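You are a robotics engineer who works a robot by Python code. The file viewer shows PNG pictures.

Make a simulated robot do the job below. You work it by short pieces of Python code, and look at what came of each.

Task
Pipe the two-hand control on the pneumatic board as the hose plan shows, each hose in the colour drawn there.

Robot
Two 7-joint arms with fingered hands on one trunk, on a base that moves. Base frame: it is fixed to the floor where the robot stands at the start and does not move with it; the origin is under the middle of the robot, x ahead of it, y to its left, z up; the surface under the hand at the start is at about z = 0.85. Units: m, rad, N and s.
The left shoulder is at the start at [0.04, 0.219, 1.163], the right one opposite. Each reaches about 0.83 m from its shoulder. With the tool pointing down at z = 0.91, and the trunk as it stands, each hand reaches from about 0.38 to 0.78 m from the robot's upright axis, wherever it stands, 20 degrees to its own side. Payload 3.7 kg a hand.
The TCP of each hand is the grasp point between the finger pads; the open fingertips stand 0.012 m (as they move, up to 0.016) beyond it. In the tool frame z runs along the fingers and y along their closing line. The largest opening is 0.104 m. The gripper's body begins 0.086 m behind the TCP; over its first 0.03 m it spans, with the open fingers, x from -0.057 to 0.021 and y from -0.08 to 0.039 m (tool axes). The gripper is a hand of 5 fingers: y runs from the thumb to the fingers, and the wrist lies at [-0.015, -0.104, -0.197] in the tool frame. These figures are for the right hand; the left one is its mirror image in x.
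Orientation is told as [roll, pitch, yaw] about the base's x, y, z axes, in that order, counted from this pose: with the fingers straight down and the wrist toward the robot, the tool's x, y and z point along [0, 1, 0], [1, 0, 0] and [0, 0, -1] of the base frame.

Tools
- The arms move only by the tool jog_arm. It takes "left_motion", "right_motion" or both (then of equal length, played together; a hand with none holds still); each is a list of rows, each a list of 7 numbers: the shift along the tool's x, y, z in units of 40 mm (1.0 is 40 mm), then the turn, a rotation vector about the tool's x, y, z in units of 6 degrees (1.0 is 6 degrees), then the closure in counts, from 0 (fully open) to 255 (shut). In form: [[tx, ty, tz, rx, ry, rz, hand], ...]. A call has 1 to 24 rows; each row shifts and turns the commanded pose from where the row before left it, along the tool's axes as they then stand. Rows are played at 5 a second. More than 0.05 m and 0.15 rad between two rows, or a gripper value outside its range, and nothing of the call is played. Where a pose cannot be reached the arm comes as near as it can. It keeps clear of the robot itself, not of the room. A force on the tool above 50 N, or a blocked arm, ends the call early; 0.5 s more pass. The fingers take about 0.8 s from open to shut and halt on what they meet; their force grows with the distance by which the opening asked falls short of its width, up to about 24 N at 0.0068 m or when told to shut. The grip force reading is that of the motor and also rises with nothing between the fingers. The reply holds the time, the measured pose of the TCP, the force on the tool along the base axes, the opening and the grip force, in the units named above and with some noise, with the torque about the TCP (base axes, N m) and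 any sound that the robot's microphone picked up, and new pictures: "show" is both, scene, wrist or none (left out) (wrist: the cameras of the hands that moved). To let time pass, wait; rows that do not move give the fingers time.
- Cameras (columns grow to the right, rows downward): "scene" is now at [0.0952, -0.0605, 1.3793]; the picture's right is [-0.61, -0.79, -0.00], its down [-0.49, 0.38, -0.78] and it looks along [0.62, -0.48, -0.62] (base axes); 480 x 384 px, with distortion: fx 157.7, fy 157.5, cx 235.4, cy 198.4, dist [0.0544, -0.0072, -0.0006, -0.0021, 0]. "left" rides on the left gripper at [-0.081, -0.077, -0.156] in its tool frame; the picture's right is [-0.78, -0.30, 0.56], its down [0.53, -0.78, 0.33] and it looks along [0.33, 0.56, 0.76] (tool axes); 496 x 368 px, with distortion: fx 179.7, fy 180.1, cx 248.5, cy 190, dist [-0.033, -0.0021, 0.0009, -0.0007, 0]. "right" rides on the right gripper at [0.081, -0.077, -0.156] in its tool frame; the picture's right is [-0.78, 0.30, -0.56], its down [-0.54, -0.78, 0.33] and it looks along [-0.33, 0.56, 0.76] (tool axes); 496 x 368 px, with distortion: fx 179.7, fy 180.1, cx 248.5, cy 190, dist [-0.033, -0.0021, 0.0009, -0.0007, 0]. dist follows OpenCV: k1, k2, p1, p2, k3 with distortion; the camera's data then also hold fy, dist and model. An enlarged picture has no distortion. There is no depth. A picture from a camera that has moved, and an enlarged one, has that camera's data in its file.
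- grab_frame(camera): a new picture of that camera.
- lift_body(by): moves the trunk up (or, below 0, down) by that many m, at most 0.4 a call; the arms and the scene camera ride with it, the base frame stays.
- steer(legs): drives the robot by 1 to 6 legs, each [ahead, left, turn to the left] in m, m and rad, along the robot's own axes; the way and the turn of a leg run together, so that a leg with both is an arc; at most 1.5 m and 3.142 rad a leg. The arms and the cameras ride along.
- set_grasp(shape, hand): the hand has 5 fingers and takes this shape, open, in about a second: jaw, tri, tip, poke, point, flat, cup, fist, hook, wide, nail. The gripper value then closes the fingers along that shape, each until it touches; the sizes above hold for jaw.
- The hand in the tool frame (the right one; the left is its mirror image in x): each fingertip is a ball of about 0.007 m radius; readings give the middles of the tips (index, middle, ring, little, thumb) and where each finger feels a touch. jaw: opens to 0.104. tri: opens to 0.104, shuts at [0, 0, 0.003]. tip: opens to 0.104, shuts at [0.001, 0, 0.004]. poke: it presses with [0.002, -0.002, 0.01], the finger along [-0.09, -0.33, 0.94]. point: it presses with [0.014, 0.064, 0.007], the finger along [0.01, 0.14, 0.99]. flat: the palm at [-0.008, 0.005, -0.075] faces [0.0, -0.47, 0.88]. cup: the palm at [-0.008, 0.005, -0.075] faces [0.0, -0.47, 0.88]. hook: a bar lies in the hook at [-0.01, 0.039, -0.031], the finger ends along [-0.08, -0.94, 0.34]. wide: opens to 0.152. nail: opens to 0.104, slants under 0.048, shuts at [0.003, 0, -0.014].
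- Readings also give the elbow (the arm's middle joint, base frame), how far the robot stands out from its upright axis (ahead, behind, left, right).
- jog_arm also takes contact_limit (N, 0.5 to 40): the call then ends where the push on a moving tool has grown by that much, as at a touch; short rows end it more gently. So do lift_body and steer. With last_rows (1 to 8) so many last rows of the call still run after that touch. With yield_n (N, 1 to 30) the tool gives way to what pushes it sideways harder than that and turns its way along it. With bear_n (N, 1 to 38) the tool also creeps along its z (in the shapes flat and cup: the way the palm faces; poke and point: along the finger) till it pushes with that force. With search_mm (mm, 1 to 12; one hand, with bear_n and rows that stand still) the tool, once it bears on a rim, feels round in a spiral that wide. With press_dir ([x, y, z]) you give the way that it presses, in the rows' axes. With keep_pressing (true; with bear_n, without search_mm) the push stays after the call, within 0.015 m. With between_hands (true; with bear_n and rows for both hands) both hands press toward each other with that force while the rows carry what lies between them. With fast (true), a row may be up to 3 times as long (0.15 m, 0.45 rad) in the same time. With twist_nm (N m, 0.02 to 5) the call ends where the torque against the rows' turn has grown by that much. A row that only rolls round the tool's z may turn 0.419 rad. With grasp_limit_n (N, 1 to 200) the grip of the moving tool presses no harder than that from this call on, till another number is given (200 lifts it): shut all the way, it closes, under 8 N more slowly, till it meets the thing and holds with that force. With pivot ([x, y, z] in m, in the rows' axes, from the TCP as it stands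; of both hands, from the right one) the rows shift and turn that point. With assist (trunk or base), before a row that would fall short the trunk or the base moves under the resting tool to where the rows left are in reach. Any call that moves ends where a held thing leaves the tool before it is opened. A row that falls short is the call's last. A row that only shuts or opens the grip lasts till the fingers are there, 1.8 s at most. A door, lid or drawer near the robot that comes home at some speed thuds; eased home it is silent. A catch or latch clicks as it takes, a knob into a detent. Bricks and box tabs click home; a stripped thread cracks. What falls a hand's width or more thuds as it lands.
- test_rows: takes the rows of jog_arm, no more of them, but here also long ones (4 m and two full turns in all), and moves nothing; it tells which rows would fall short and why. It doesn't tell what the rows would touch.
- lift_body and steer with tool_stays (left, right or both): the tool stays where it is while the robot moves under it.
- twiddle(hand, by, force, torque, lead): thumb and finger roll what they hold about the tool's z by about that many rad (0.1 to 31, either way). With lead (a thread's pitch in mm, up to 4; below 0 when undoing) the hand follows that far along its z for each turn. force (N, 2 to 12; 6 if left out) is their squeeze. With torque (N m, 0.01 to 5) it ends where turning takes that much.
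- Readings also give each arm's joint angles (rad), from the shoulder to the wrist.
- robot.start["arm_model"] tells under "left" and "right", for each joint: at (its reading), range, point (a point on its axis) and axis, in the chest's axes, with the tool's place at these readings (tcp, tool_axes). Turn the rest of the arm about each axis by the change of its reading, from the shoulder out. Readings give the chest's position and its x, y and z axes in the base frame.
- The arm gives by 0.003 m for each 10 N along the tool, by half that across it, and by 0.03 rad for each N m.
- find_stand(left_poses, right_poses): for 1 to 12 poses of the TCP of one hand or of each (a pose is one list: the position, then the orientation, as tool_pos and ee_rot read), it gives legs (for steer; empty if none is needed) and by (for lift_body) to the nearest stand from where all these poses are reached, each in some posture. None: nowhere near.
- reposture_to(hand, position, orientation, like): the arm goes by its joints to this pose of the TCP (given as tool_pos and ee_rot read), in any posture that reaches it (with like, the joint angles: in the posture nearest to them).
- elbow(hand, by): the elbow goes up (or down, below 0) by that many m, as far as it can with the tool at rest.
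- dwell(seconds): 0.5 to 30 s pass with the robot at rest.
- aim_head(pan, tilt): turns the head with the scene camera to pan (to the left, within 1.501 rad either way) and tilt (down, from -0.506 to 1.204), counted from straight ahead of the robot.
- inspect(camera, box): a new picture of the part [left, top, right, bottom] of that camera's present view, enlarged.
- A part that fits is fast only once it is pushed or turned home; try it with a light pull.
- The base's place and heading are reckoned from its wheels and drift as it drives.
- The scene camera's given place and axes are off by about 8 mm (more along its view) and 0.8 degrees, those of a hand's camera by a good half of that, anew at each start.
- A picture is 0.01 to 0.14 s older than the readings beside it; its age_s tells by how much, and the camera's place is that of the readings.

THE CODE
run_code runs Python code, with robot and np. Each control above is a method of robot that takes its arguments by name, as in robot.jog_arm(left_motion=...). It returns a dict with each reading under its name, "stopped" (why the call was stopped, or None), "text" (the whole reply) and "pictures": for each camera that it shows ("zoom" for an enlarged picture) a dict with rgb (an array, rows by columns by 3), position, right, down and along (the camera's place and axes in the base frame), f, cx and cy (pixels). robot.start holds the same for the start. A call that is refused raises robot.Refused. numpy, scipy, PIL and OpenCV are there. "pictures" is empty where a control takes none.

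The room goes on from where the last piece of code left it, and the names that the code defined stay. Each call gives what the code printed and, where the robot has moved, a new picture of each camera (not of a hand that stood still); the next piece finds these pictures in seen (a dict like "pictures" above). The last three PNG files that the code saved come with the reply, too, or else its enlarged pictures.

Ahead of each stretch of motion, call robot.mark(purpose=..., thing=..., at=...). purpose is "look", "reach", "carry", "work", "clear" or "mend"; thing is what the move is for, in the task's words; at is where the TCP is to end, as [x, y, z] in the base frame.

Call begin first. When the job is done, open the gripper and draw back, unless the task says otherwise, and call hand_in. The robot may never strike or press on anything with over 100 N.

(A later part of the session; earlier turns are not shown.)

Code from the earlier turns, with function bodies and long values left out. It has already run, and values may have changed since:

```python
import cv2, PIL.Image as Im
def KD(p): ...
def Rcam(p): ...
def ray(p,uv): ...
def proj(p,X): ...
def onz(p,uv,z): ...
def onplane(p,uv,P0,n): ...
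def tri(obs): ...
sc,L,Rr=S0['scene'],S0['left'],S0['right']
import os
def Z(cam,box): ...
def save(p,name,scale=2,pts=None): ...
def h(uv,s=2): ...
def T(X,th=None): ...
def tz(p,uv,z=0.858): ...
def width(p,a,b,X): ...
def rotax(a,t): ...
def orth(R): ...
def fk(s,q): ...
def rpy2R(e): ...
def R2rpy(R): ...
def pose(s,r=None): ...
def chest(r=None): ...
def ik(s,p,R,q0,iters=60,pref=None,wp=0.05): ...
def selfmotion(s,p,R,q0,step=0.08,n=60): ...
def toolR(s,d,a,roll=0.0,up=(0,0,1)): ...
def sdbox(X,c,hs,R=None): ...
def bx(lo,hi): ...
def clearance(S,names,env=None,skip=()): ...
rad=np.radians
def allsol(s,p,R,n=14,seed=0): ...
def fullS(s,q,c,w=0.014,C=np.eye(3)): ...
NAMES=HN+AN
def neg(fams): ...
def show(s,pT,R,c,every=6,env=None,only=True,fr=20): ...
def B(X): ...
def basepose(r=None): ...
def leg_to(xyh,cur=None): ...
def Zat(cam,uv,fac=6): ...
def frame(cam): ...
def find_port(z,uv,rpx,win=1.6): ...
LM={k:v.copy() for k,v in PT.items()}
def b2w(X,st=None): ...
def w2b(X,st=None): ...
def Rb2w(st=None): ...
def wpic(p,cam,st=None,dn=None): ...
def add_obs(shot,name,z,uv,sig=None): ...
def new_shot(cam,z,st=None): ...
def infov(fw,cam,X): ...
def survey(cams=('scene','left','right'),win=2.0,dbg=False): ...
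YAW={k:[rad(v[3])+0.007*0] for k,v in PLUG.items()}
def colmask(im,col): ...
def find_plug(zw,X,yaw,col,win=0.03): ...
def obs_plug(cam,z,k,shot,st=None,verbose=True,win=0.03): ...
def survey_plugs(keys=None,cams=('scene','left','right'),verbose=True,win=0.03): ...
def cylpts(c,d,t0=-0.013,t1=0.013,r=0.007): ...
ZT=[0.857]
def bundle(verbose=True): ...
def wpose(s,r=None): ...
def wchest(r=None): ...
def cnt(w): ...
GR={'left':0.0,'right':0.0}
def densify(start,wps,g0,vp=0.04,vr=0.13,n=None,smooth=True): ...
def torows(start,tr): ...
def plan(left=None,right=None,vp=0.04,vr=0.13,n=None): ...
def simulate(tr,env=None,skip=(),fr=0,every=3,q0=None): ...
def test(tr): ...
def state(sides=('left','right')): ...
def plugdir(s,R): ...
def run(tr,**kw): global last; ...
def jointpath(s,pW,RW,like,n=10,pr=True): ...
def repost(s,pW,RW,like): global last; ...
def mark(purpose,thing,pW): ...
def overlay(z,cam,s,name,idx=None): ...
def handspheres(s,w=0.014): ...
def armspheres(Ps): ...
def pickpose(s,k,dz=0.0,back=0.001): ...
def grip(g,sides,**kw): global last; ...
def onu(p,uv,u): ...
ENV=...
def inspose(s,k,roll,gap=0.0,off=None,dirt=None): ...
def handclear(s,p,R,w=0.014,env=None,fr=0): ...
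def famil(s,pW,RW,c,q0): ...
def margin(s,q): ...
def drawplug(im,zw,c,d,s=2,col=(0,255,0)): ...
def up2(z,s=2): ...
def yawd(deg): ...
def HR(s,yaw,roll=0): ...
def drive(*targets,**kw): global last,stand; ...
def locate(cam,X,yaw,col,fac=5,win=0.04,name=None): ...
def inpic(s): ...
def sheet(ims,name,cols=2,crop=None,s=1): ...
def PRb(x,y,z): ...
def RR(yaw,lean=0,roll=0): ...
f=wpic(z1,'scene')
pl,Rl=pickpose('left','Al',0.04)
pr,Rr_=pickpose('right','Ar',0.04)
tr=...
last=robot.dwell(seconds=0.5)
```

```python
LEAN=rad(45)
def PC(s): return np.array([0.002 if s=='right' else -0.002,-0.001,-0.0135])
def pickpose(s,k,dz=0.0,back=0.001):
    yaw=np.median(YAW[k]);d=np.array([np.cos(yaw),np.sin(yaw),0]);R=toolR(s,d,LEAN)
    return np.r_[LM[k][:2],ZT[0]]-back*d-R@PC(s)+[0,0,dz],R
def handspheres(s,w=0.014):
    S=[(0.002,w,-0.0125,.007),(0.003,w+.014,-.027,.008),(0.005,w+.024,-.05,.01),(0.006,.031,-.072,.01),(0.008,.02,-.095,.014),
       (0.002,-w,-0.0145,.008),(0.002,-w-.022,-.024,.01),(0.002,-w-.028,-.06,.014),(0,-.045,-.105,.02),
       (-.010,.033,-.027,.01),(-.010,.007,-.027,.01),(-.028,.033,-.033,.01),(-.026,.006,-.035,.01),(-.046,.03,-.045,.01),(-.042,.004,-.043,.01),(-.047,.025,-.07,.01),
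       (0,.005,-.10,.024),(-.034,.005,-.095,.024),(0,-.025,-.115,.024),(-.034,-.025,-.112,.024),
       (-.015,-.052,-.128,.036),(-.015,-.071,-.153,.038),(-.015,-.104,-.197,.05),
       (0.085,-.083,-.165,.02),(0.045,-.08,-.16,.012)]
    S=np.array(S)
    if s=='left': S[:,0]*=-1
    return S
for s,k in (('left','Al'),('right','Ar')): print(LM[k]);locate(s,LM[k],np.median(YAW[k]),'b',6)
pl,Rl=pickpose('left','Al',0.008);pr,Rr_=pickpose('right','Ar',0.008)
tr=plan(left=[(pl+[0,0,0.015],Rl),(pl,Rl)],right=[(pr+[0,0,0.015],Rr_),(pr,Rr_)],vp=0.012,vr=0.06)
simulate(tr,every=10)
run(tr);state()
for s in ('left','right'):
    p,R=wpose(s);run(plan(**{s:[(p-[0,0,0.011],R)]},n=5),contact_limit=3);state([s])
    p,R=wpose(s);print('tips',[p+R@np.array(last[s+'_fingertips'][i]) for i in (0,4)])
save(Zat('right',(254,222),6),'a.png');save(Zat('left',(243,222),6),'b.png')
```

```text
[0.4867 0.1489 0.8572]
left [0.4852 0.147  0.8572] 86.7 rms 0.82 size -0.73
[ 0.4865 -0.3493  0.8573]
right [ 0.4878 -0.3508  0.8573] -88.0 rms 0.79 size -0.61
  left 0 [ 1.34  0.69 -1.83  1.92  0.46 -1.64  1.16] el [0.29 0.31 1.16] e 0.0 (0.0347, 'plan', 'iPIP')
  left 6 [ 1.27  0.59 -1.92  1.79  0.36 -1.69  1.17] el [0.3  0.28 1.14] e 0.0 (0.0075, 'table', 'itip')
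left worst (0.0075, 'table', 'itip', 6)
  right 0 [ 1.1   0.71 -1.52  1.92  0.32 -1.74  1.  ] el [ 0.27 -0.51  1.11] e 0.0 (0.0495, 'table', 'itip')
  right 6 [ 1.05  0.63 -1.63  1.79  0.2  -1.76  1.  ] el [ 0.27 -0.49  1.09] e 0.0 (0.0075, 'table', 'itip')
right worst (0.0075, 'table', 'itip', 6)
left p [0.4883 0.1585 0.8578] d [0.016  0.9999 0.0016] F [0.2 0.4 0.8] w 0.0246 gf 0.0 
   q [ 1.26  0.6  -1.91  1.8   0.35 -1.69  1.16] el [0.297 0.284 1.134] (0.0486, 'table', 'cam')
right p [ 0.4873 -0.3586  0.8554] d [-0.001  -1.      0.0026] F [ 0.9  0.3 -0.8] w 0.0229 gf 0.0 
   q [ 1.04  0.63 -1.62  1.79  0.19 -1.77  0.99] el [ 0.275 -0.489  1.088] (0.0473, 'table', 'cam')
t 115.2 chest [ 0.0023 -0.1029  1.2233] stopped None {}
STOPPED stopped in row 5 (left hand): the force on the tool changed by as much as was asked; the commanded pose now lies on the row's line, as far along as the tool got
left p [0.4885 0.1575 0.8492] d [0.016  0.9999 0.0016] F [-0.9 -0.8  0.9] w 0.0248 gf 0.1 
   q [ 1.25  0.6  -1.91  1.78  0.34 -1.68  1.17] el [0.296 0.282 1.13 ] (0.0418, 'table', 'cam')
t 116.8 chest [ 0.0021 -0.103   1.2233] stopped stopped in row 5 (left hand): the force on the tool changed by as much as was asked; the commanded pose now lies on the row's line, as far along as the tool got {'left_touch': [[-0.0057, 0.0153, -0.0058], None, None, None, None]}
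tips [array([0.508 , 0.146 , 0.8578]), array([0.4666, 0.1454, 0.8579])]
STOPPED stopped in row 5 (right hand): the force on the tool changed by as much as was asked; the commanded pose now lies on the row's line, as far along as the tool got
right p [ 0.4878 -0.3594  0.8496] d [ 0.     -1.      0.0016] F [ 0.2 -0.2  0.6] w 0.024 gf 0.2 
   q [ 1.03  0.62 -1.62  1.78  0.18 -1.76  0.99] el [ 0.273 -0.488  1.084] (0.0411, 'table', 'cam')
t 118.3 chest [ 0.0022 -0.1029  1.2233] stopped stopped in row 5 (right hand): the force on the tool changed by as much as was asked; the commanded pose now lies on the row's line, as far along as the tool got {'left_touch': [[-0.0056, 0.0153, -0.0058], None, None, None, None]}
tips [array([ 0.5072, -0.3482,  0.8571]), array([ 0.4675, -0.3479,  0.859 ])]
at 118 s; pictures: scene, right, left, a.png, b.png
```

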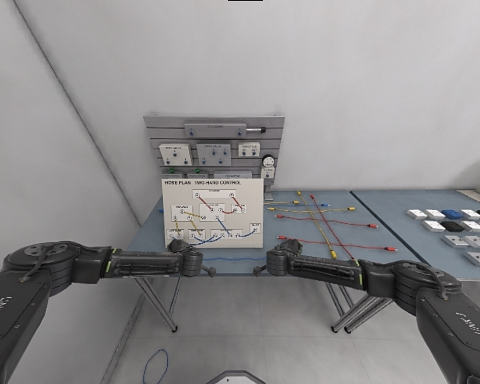

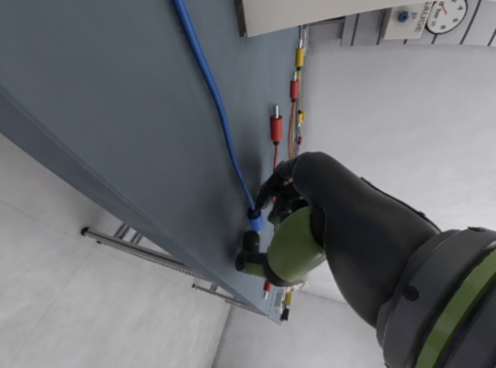

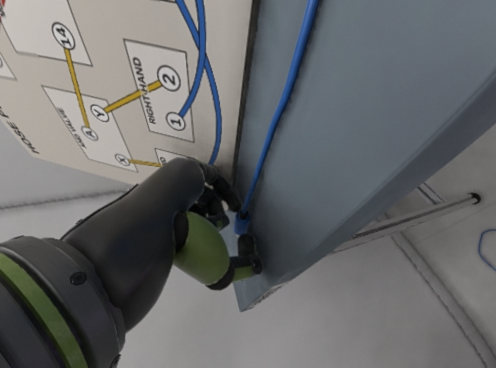

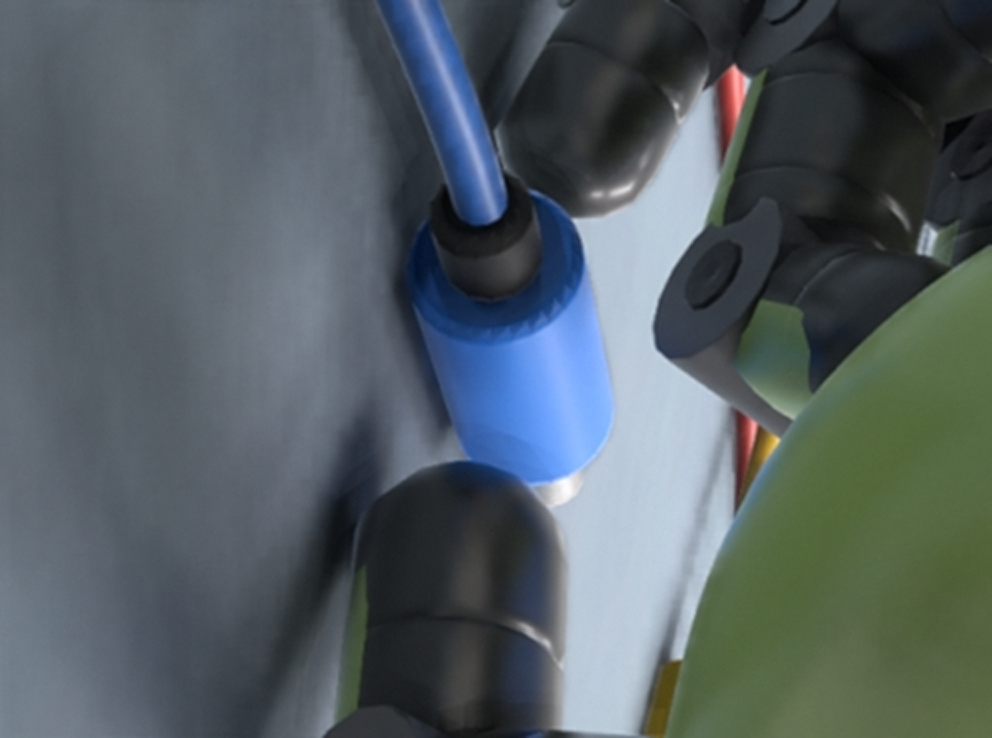

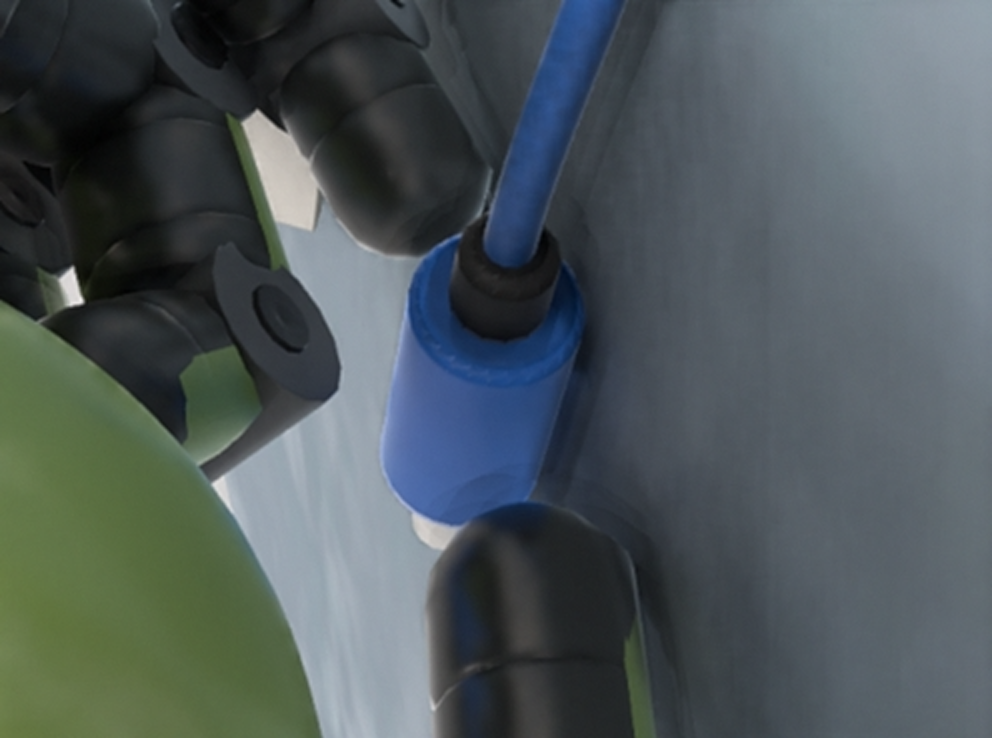

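```python
def tdown(s): return [float(np.sin(LEAN))*(1 if s=='right' else -1),0.0,float(np.cos(LEAN))]
def inpic(s): return Zat(s,(254,222) if s=='right' else (243,222),6)
def gstate(s):
    t=last.get(s+'_touch') or [None]*5;f=last[s+'_fingertips']
    print(f"{last['t']:.1f} {s} gf {last[s+'_gripper_force']} w {last[s+'_grip_width']} tips {f[0]} {f[4]} touch {t}")
IM={'left':[],'right':[]}
def snap(sides=('left','right')):
    for s in sides: gstate(s);IM[s].append(inpic(s)['rgb'])
grip(255,['left'],grasp_limit_n=5,bear_n=3,press_dir=tdown('left'))
grip(255,['right'],grasp_limit_n=10,bear_n=3,press_dir=tdown('right'))
snap()
pl,Rl=wpose('left');pr,Rr_=wpose('right')
run(plan(left=[(pl+[0,-0.005,0.032],Rl)],right=[(pr+[0,0.005,0.032],Rr_)],n=4));snap()
for i in range(2):
    last=robot.dwell(seconds=3.0);snap()
sheet(IM['left'],'a.png',2,(130,50,360,320),2);sheet(IM['right'],'b.png',2,(140,50,370,320),2)
```

```text
120.7 left gf 5.7 w 0.008 tips [-0.0039, 0.0087, -0.0133] [-0.0033, -0.016, -0.0147] touch [[-0.0035, 0.004, -0.0098], None, None, None, [-0.0018, -0.0103, -0.0121]]
120.7 right gf 10.3 w 0.0109 tips [0.0026, 0.011, -0.0141] [0.0016, -0.0146, -0.0162] touch [[0.0047, 0.0058, -0.0101], None, None, None, [0.0022, -0.0081, -0.0149]]
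121.9 left gf 2.8 w 0.0089 tips [-0.004, 0.008, -0.0128] [-0.0017, -0.0168, -0.015] touch [[-0.0032, 0.0025, -0.0132], None, None, None, [-0.0013, -0.0101, -0.0123]]
121.9 right gf 4.4 w 0.0084 tips [0.0025, 0.0106, -0.0133] [0.0034, -0.0142, -0.015] touch [[0.0016, 0.0067, -0.0126], None, None, None, [0.0031, -0.0085, -0.0131]]
124.9 left gf 2.9 w 0.0089 tips [-0.004, 0.008, -0.0128] [-0.0017, -0.0168, -0.015] touch [[-0.0028, 0.0036, -0.0122], None, None, None, [-0.0016, -0.01, -0.013]]
124.9 right gf 3.9 w 0.0084 tips [0.0025, 0.0106, -0.0133] [0.0034, -0.0142, -0.015] touch [[0.0023, 0.0057, -0.0118], None, None, None, [0.0031, -0.0081, -0.0134]]
127.9 left gf 2.4 w 0.0089 tips [-0.004, 0.008, -0.0128] [-0.0017, -0.0168, -0.015] touch [[-0.0027, 0.0025, -0.0123], None, None, None, [-0.0018, -0.0099, -0.0131]]
127.9 right gf 4.0 w 0.0087 tips [0.003, 0.0101, -0.0142] [0.0014, -0.0141, -0.0154] touch [[0.0031, 0.0048, -0.0134], None, None, None, [0.0032, -0.0083, -0.0139]]
at 128 s; pictures: scene, right, left, a.png, b.png
```

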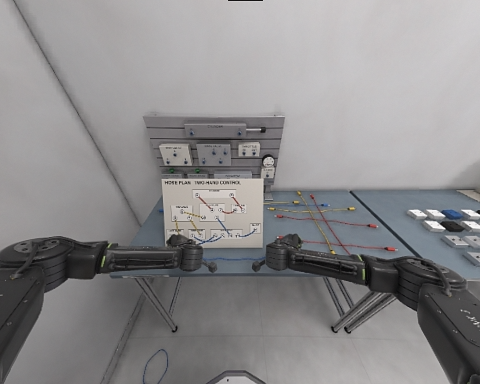

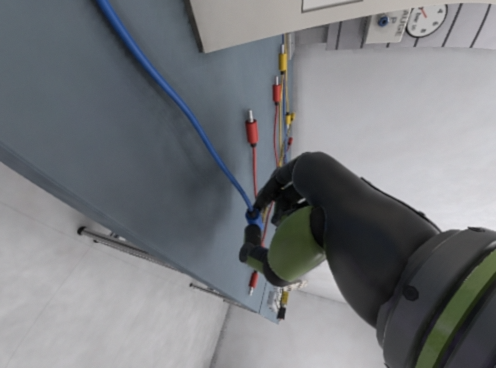

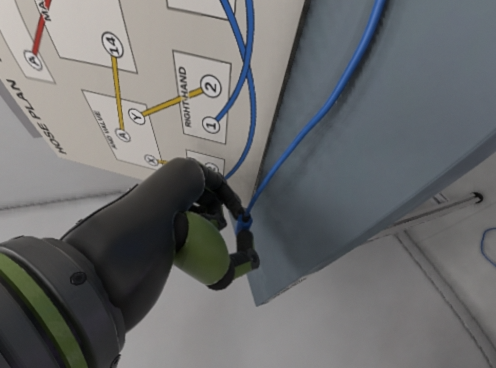

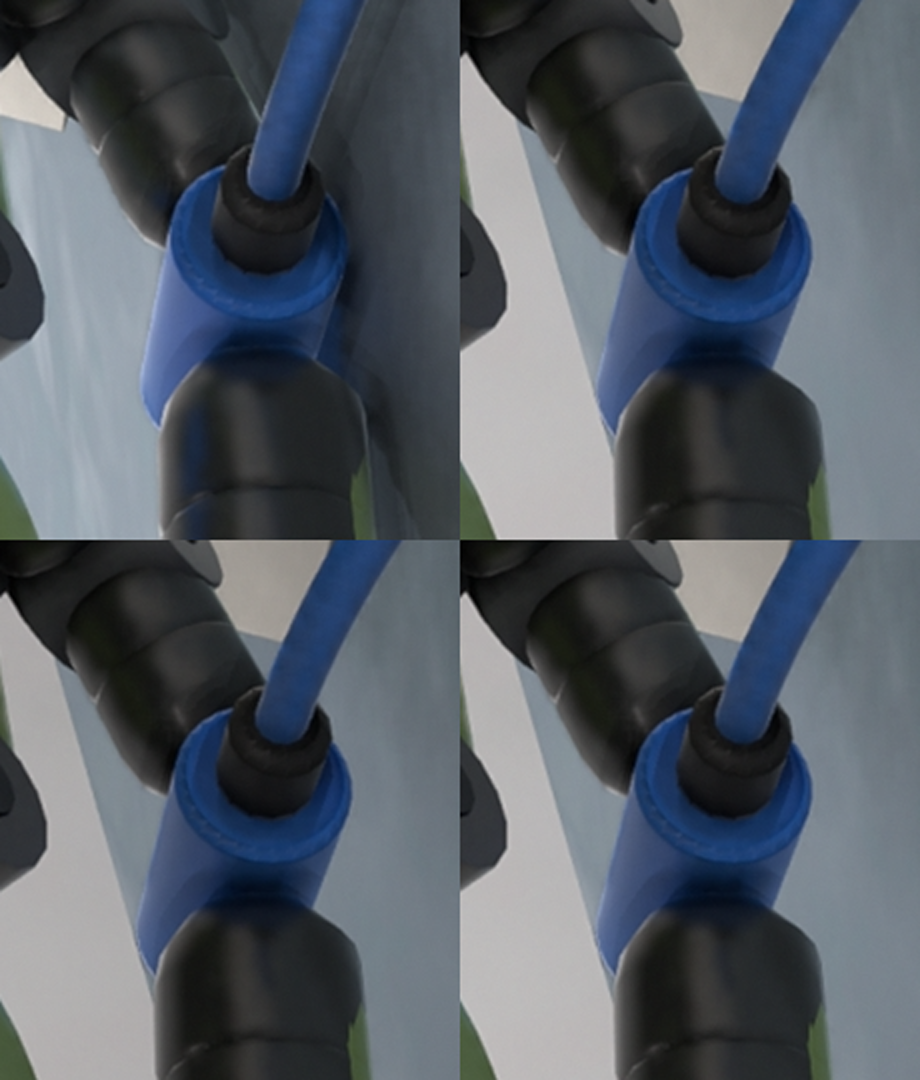

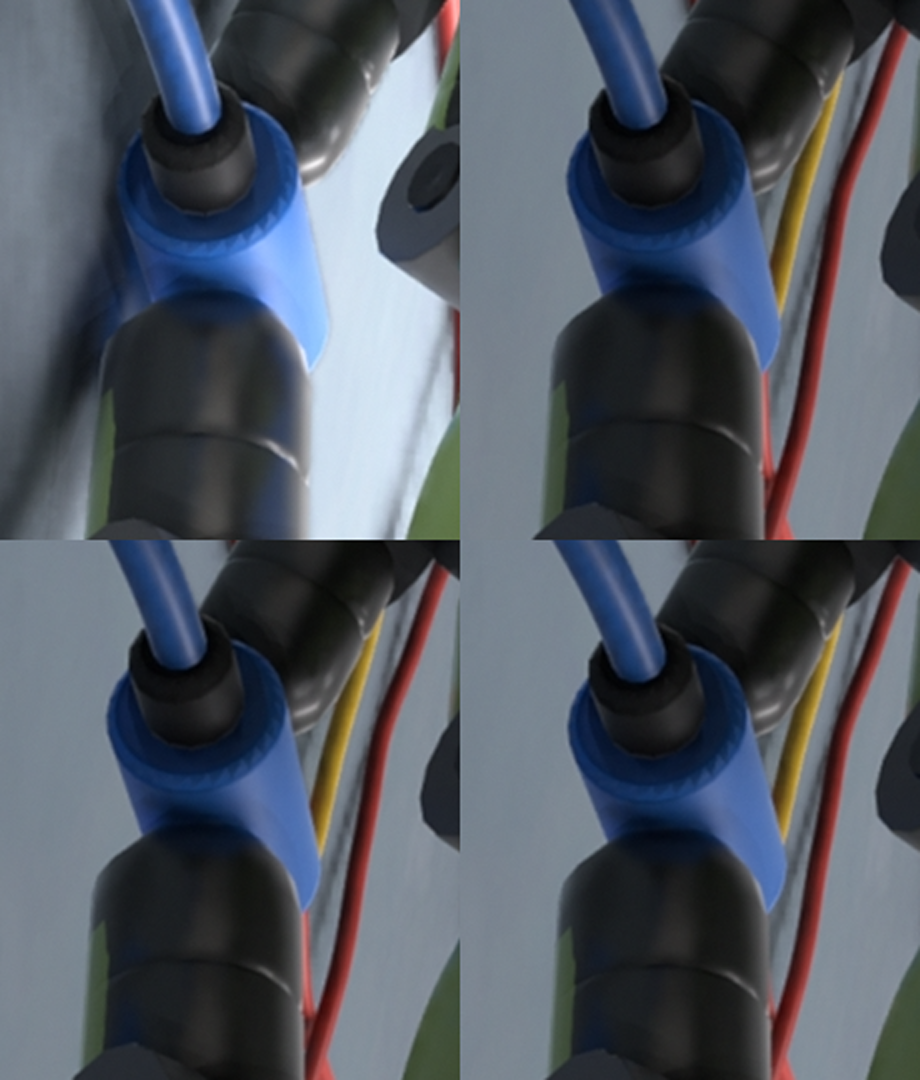

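```python
def HP(s,P,yaw,roll=0):
    R=HR(s,yaw,roll);return (np.array(P,float)-R@PC(s),R)
def pcw(s):
    p,R=wpose(s);return p+R@PC(s)
print(pcw('left'),pcw('right'))
IM={'left':IM['left'][-1:],'right':IM['right'][-1:]}
mark('carry','blue hose',LM['P1']-[0.013,0,0])
for (z_,ro,dv,yw) in [(0.93,22,0.02,85),(0.96,45,0.035,75)]:
    tr=plan(left=[HP('left',[0.49,0.148-dv,z_],yw,ro)],right=[HP('right',[0.49,-0.348+dv,z_],-yw,ro)],n=7)
    run(tr);snap()
    if last['stopped']: break
last=robot.dwell(seconds=1.0);snap();state()
sheet(IM['left'],'a.png',2,(130,50,360,320),2);sheet(IM['right'],'b.png',2,(140,50,370,320),2)
```

```text
[0.4883 0.1432 0.8887] [ 0.4865 -0.3429  0.887 ]
129.8 left gf 2.9 w 0.0089 tips [-0.004, 0.008, -0.0128] [-0.0017, -0.0168, -0.015] touch [[-0.0031, 0.0027, -0.0125], None, None, None, [-0.0017, -0.0098, -0.0129]]
129.8 right gf 4.7 w 0.0087 tips [0.003, 0.0101, -0.0142] [0.0014, -0.0141, -0.0154] touch [[0.0018, 0.0048, -0.0116], None, None, None, [0.0026, -0.0078, -0.0138]]
131.5 left gf 2.9 w 0.0089 tips [-0.004, 0.008, -0.0128] [-0.0017, -0.0168, -0.015] touch [[-0.0023, 0.003, -0.0111], None, None, None, [-0.0018, -0.0096, -0.0123]]
131.5 right gf 4.6 w 0.0087 tips [0.003, 0.0101, -0.0142] [0.0014, -0.0141, -0.0154] touch [[0.002, 0.0051, -0.0115], None, None, None, [0.0029, -0.008, -0.0144]]
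132.5 left gf 2.6 w 0.0089 tips [-0.004, 0.008, -0.0128] [-0.0017, -0.0168, -0.015] touch [[-0.0026, 0.0031, -0.0117], None, None, None, [-0.0016, -0.0101, -0.0132]]
132.5 right gf 4.2 w 0.0087 tips [0.003, 0.0101, -0.0142] [0.0014, -0.0141, -0.0154] touch [[0.0023, 0.0055, -0.0125], None, None, None, [0.0028, -0.0083, -0.0144]]
left p [0.5011 0.1222 0.9555] d [0.263  0.9648 0.0018] F [-0.7  0.3  0.7] w 0.0089 gf 2.6 
   q [ 1.22  0.68 -2.05  2.05 -0.5  -1.9   1.52] el [0.278 0.306 1.124] (0.0898, 'table', 'cam')
right p [ 0.5    -0.3211  0.9548] d [ 0.2593 -0.9658 -0.0003] F [-0.   0.7  0.1] w 0.0087 gf 4.2 
   q [ 1.03  0.73 -1.82  2.05 -0.62 -1.83  1.36] el [ 0.255 -0.514  1.09 ] (0.0908, 'table', 'cam')
t 132.5 chest [ 0.0018 -0.102   1.2224] stopped None {'left_touch': [[-0.0026, 0.0031, -0.0117], None, None, None, [-0.0016, -0.0101, -0.0132]], 'right_touch': [[0.0023, 0.0055, -0.0125], None, None, None, [0.0028, -0.0083, -0.0144]]}
at 132 s; pictures: scene, right, left, a.png, b.png
```

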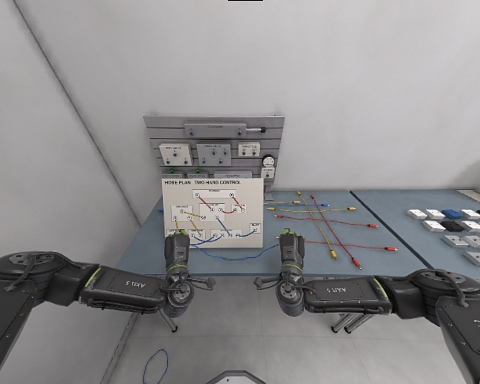

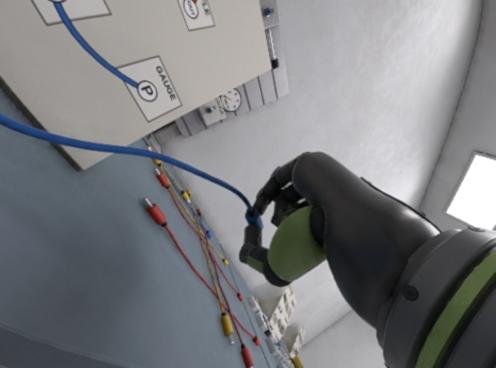

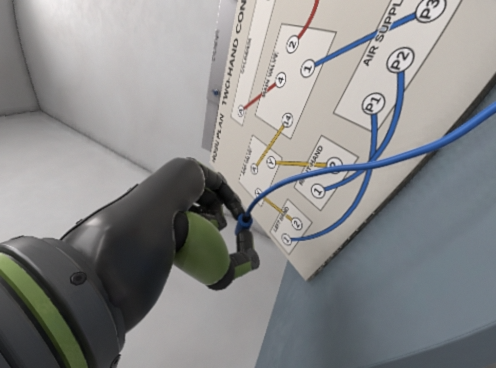

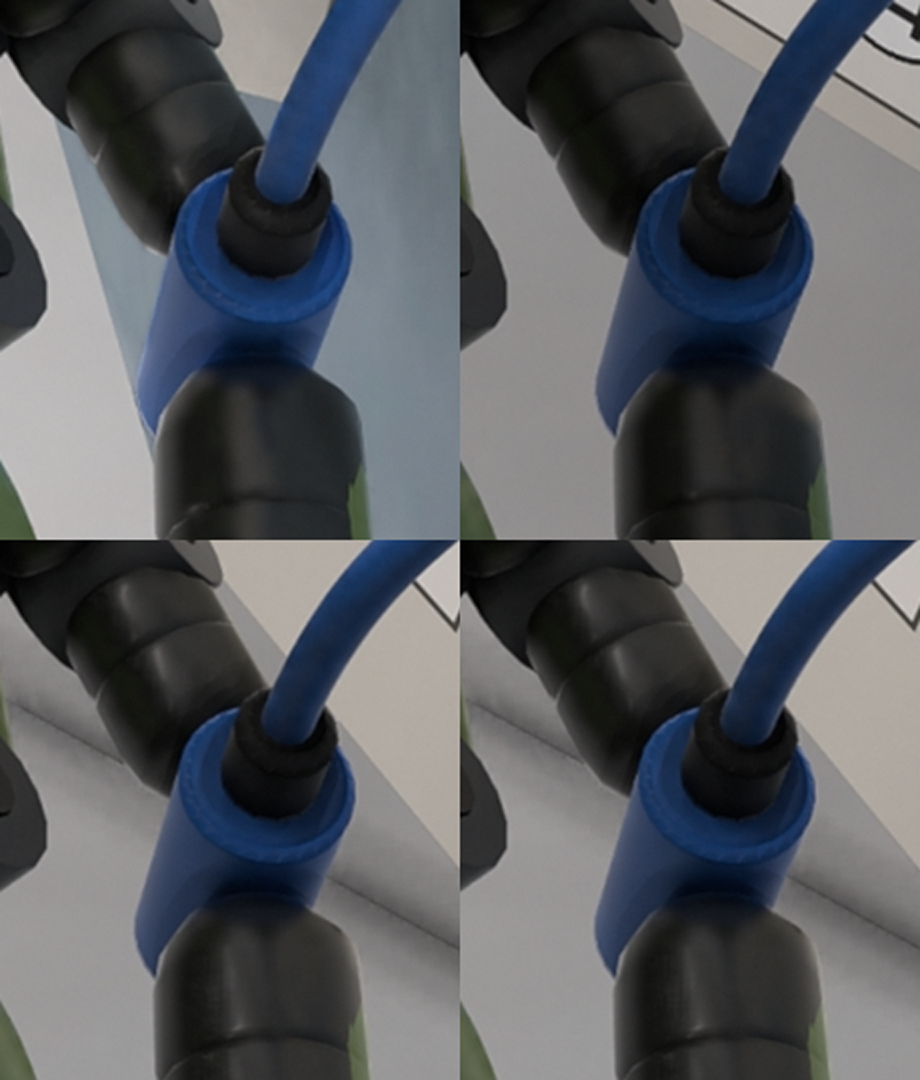

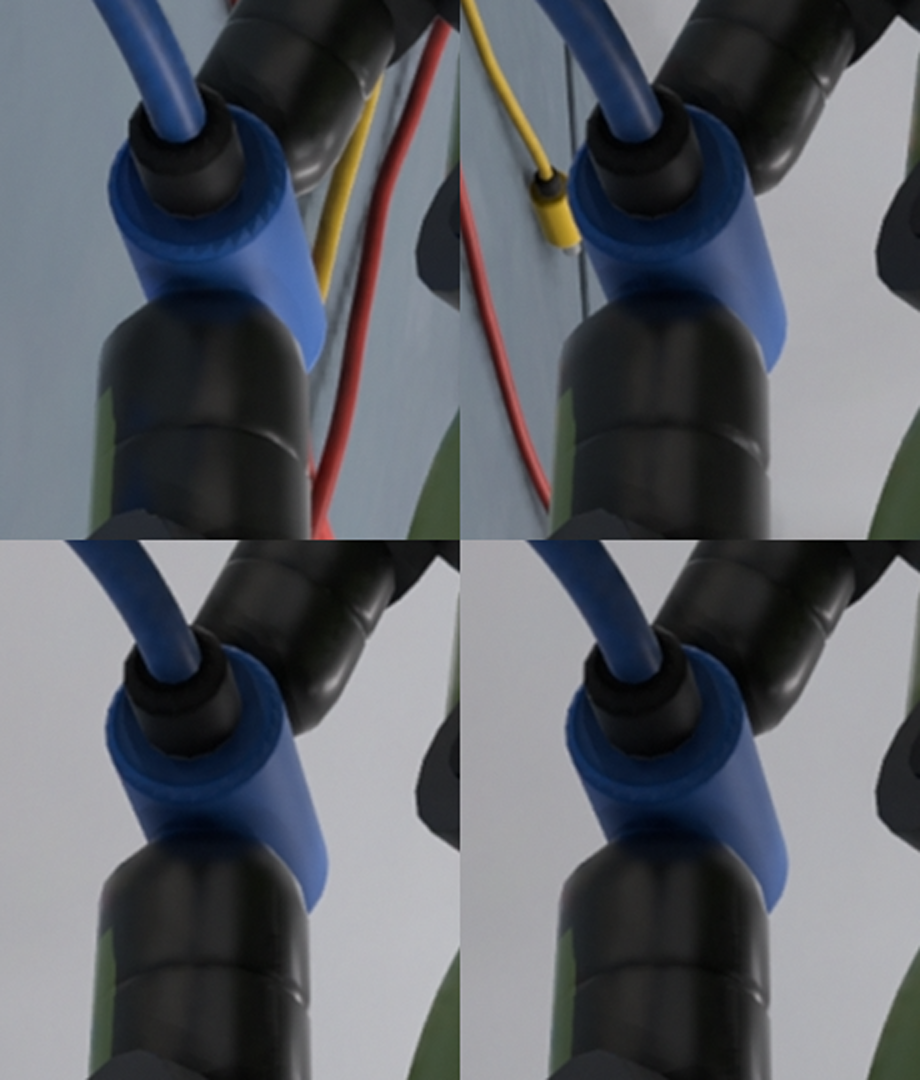

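```python
def inspose(s,k,roll,gap=0.0):
    R=toolR(s,[1,0,0],LEAN,rad(roll));return LM[k]-[gap+0.027,0,0]-R@PC(s),R
for k,s in [('P1','right'),('P2','right'),('P3','right'),('P4','right'),('L1','left'),('L2','left'),('R1','left'),('R2','left'),('m1','left'),('gP','left'),('aX','right'),('m14','right')]:
    row=[]
    for ro in (-30,-15,0,15,30,45,55,65):
        c1=handclear(s,*inspose(s,k,ro,0.006),env={'plan':ENV['plan']});c2=handclear(s,*inspose(s,k,ro,-0.013),env={a_:b_ for a_,b_ in ENV.items() if a_!='plan'});row.append(f"{ro}:{c1[0]*1000:.0f}{c1[2]}/{c2[0]*1000:.0f}{c2[1]}")
    print(k,s,row)
for ub,vb in [(0.26,-0.12),(0.31,-0.12),(0.31,-0.16)]:
    c=np.array([ub,vb,1.222]);print('stand',ub,vb)
    for s,k,ro,q0 in [('right','P1',48,[0.8,0.3,-1,1.4,2,-0.4,-1.6]),('left','L1',35,[0.8,0.8,-0.4,1.1,1.9,-1.3,-1.9])]:
        f=famil(s,*inspose(s,k,ro,-0.003),c,q0)
        for q in f[::5]:
            S,Ps=fullS(s,q,c);print('  ',k,np.round(q,2),'el',np.round(Ps[3],2),clearance(S[25:],NAMES[25:]))
```

```text
P1 right ['-30:-9cam/5sup', '-15:-3wrist/6sup', '0:-14wrist/8sup', '15:-11wrist/7sup', '30:8wrist/6sup', '45:30wrist/5sup', '55:45wrist/5sup', '65:58cam/5sup']
P2 right ['-30:-9cam/3sup', '-15:-3wrist/4sup', '0:-14wrist/7sup', '15:-11wrist/7sup', '30:9wrist/6sup', '45:32wrist/5sup', '55:47wrist/5sup', '65:58cam/5sup']
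P3 right ['-30:-9cam/3sup', '-15:-3wrist/4sup', '0:-14wrist/7sup', '15:-1wrist/7sup', '30:29wrist/6sup', '45:43cam/5sup', '55:51cam/5sup', '65:58cam/5sup']
P4 right ['-30:-9cam/3sup', '-15:-2wrist/4sup', '0:8wrist/7sup', '15:32cam/7sup', '30:44cam/6sup', '45:52cam/6sup', '55:57cam/8sup', '65:61cam/8sup']
L1 left ['-30:56wrist/3LH', '-15:90j7/3btnL', '0:106palm1/3btnL', '15:115palm1/3btnL', '30:125iMCP/6LH', '45:135iMCP/5LH', '55:143iMCP/8LH', '65:149cam/8LH']
L2 left ['-30:17wrist/4RH', '-15:45wrist/6LH', '0:74j7/7LH', '15:93palm1/5btnL', '30:100palm1/5btnL', '45:108cam/3btnL', '55:108cam/3btnL', '65:105cam/3btnL']
R1 left ['-30:-9cam/3RH', '-15:-2wrist/3btnR', '0:0wrist/3btnR', '15:26cam/3btnR', '30:38cam/5RH', '45:48cam/6RH', '55:53cam/8RH', '65:59cam/8RH']
R2 left ['-30:-9cam/5RH', '-15:-2wrist/6RH', '0:-14wrist/7RH', '15:-8wrist/5btnR', '30:20wrist/5btnR', '45:43cam/3btnR', '55:51cam/3btnR', '65:58cam/3btnR']
m1 left ['-30:47cam/4main', '-15:33cam/3main', '0:14cam/3main', '15:-7cam/3main', '30:-20cam/3main', '45:-14cam/3main', '55:-12wrist/3main', '65:0cam/3main']
gP left ['-30:-8cam/2gauge', '-15:-20cam/2gauge', '0:-10cam/0gauge', '15:-12wrist/0gauge', '30:-10wrist/0gauge', '45:12wrist/0gauge', '55:27wrist/0gauge', '65:40cam/1gauge']
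aX right ['-30:46cam/5and', '-15:31cam/5and', '0:12cam/4and', '15:-8cam/3and', '30:-20cam/3and', '45:-14wrist/3and', '55:-12wrist/3and', '65:1cam/3and']
m14 right ['-30:48cam/5main', '-15:33cam/5main', '0:14cam/4main', '15:-7cam/3main', '30:-20cam/3main', '45:-14cam/3main', '55:-12wrist/3main', '65:0cam/3main']
stand 0.26 -0.12
   P1 [ 0.79  0.25 -1.06  1.31  2.78 -0.13 -2.48] el [ 0.53 -0.4   1.01] (0.0071, 'plan', 'fore')
   P1 [ 0.74  0.21 -0.96  1.31  2.33 -0.17 -2.11] el [ 0.52 -0.39  1.  ] (0.005, 'plan', 'fore')
   P1 [ 0.65  0.14 -0.78  1.31  1.88 -0.28 -1.81] el [ 0.5  -0.37  0.98] (0.0003, 'plan', 'fore')
   P1 [ 0.52 -0.05 -0.46  1.31  1.51 -0.52 -1.74] el [ 0.47 -0.31  0.96] (-0.0211, 'plan', 'fore')
   P1 [ 0.44 -0.3  -0.1   1.31  1.23 -0.8  -1.83] el [ 0.45 -0.24  0.96] (-0.045, 'plan', 'fore')
   L1 [ 1.07  0.26  1.34  0.79  0.42 -1.97 -2.35] el [0.57 0.2  1.08] (0.0201, 'plan', 'fore')
   L1 [ 0.93  0.32  0.99  0.79  0.85 -1.87 -2.21] el [0.54 0.22 1.05] (0.0282, 'plan', 'elbow')
   L1 [ 0.8   0.43  0.64  0.79  1.27 -1.72 -2.12] el [0.51 0.24 1.04] (0.051, 'plan', 'elbow')
   L1 [ 0.72  0.58  0.27  0.79  1.67 -1.55 -2.11] el [0.49 0.28 1.04] (0.0865, 'plan', 'elbow')
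   L1 [ 0.71  0.73 -0.12  0.79  2.07 -1.39 -2.16] el [0.47 0.31 1.05] (0.1222, 'plan', 'fore')
   L1 [ 0.77  0.87 -0.53  0.79  2.45 -1.27 -2.26] el [0.46 0.34 1.08] (0.1442, 'plan', 'fore')
   L1 [ 0.91  0.96 -0.96  0.79  2.8  -1.2  -2.38] el [0.46 0.35 1.11] (0.1552, 'plan', 'fore')
stand 0.31 -0.12
   P1 [ 1.64  0.11 -2.48  1.54  2.13  1.01 -0.75] el [ 0.67 -0.36  1.23] (0.0031, 'plan', 'fore')
   P1 [ 1.42  0.3  -2.11  1.54  1.95  0.74 -0.93] el [ 0.65 -0.42  1.17] (0.0174, 'plan', 'fore')
   P1 [ 1.15  0.4  -1.72  1.54  1.8   0.46 -1.08] el [ 0.62 -0.44  1.1 ] (0.0237, 'plan', 'fore')
   P1 [ 0.87  0.38 -1.32  1.54  1.67  0.18 -1.23] el [ 0.58 -0.44  1.03] (0.0226, 'plan', 'fore')
   P1 [ 0.71  0.32 -1.08  1.54  1.77  0.01 -1.5 ] el [ 0.56 -0.42  1.  ] (0.0185, 'plan', 'fore')
   P1 [ 0.71  0.32 -1.08  1.54  2.19  0.   -1.93] el [ 0.56 -0.42  1.  ] (0.0183, 'plan', 'fore')
   P1 [ 0.71  0.32 -1.08  1.54  2.62  0.   -2.35] el [ 0.56 -0.42  1.  ] (0.0183, 'plan', 'fore')
   L1 [ 0.76  0.27  0.97  1.09  1.03 -1.97 -2.06] el [0.57 0.2  1.01] (-0.0135, 'plan', 'elbow')
   L1 [ 0.6   0.42  0.65  1.09  1.42 -1.76 -1.98] el [0.52 0.24 1.  ] (0.0238, 'plan', 'elbow')
   L1 [ 0.48  0.61  0.32  1.09  1.79 -1.52 -1.99] el [0.48 0.29 1.  ] (0.0809, 'plan', 'elbow')
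   L1 [ 0.44  0.82 -0.03  1.09  2.17 -1.31 -2.08] el [0.46 0.33 1.03] (0.1194, 'table', 'elbow')
   L1 [ 0.5   1.   -0.4   1.09  2.53 -1.16 -2.23] el [0.45 0.36 1.08] (0.1606, 'table', 'elbow')
stand 0.31 -0.16
   P1 [ 1.63 -0.   -2.48  1.46  2.23  1.01 -0.75] el [ 0.67 -0.36  1.23] (0.0045, 'plan', 'fore')
   P1 [ 1.42  0.19 -2.12  1.46  2.04  0.75 -0.96] el [ 0.66 -0.42  1.17] (0.0196, 'plan', 'fore')
   P1 [ 1.16  0.28 -1.73  1.46  1.89  0.48 -1.16] el [ 0.63 -0.45  1.1 ] (0.0268, 'plan', 'fore')
   P1 [ 0.89  0.27 -1.35  1.46  1.83  0.21 -1.4 ] el [ 0.59 -0.44  1.03] (0.0261, 'plan', 'fore')
   P1 [ 0.76  0.23 -1.15  1.46  2.08  0.07 -1.81] el [ 0.57 -0.43  1.  ] (0.0225, 'plan', 'fore')
   P1 [ 0.73  0.21 -1.1   1.46  2.49  0.04 -2.25] el [ 0.56 -0.43  0.99] (0.0214, 'plan', 'fore')
   L1 [ 0.8   0.41  0.95  0.89  1.04 -1.96 -2.14] el [0.56 0.2  1.03] (-0.0004, 'plan', 'elbow')
   L1 [ 0.66  0.54  0.61  0.89  1.46 -1.77 -2.07] el [0.53 0.23 1.02] (0.0303, 'plan', 'elbow')
   L1 [ 0.57  0.7   0.26  0.89  1.85 -1.57 -2.09] el [0.49 0.27 1.03] (0.0751, 'plan', 'elbow')
   L1 [ 0.55  0.88 -0.12  0.89  2.24 -1.41 -2.18] el [0.47 0.3  1.06] (0.1167, 'plan', 'fore')
   L1 [ 0.63  1.02 -0.53  0.89  2.61 -1.3  -2.31] el [0.47 0.33 1.09] (0.1391, 'plan', 'fore')
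at 132 s; pictures: none, as the robot has not moved
```

```python
import glob
fs=sorted(glob.glob('0[01]*zoom.png'));print(fs)
for f_ in fs: 
    im=Im.open(f_);print(f_,im.size,str(im.info)[:300])
```

```text
[]
at 132 s; pictures: none, as the robot has not moved
```

```python
print(os.getcwd(),sorted(os.listdir('.'))[:40],len(os.listdir('.')))
```

```text
/workdir/runs/start0 ['.link', '.mark', '.new', '.shown', 'a.png', 'b.png', 'c.png', 'now.json', 'pics', 'printed.txt', 'tiles.png'] 11
at 132 s; pictures: none, as the robot has not moved
```

```python
fs=sorted(glob.glob('pics/0[012]*zoom.png'))
for f_ in fs[:26]: 
    im=Im.open(f_);print(f_,im.size,str(im.info)[:330])
```

```text
pics/002_zoom.png (480, 384) {}
pics/003_zoom.png (496, 369) {}
pics/004_zoom.png (496, 369) {}
pics/005_zoom.png (480, 384) {}
pics/006_zoom.png (480, 384) {}
pics/007_zoom.png (480, 384) {}
pics/008_zoom.png (496, 369) {}
pics/009_zoom.png (496, 369) {}
pics/010_zoom.png (496, 369) {}
pics/011_zoom.png (480, 384) {}
pics/012_zoom.png (496, 369) {}
pics/013_zoom.png (496, 369) {}
pics/014_zoom.png (496, 369) {}
pics/015_zoom.png (496, 369) {}
pics/016_zoom.png (480, 384) {}
pics/017_zoom.png (480, 384) {}
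pics/018_zoom.png (480, 384) {}
pics/019_zoom.png (480, 384) {}
pics/020_zoom.png (480, 384) {}
pics/021_zoom.png (480, 384) {}
pics/022_zoom.png (480, 384) {}
pics/023_zoom.png (480, 384) {}
pics/024_zoom.png (480, 384) {}
pics/025_zoom.png (480, 384) {}
pics/026_zoom.png (496, 369) {}
pics/027_zoom.png (496, 369) {}
at 132 s; pictures: none, as the robot has not moved
```

```python
zz=Z('scene',[355,100,435,164]);q_=dict(zz);q_.update({k:sc[k] for k in ('position','right','down','along')});wz=wpic(q_,'scene',0)
for n,uv in dict(plateBackL=(80,578),cardBL=(360,686),cardBR=(780,588),gusBack=(180,567),gusFrontVis=(355,628)).items(): print(n,onz(wz,h(uv),0.852))
gv=onz(wz,h((180,567)),0.852)[1];print('gus top',onplane(wz,h((347,375)),[0,gv,0],[0,1,0]))
lv=onz(wz,h((360,686)),0.852)[1];print('card TL',onplane(wz,h((347,178)),[0,lv,0],[0,1,0]))
save(Z('left',[255,150,375,300]),'a.png')
```

```text
plateBackL [ 0.9682 -1.4599  0.852 ]
cardBL [ 0.7781 -1.4629  0.852 ]
cardBR [ 0.7789 -1.8858  0.852 ]
gusBack [ 0.9567 -1.5429  0.852 ]
gusFrontVis [ 0.8399 -1.5499  0.852 ]
gus top [ 0.9175 -1.5429  0.9935]
card TL [ 0.9287 -1.4629  1.1133]
at 132 s; pictures: a.png
```

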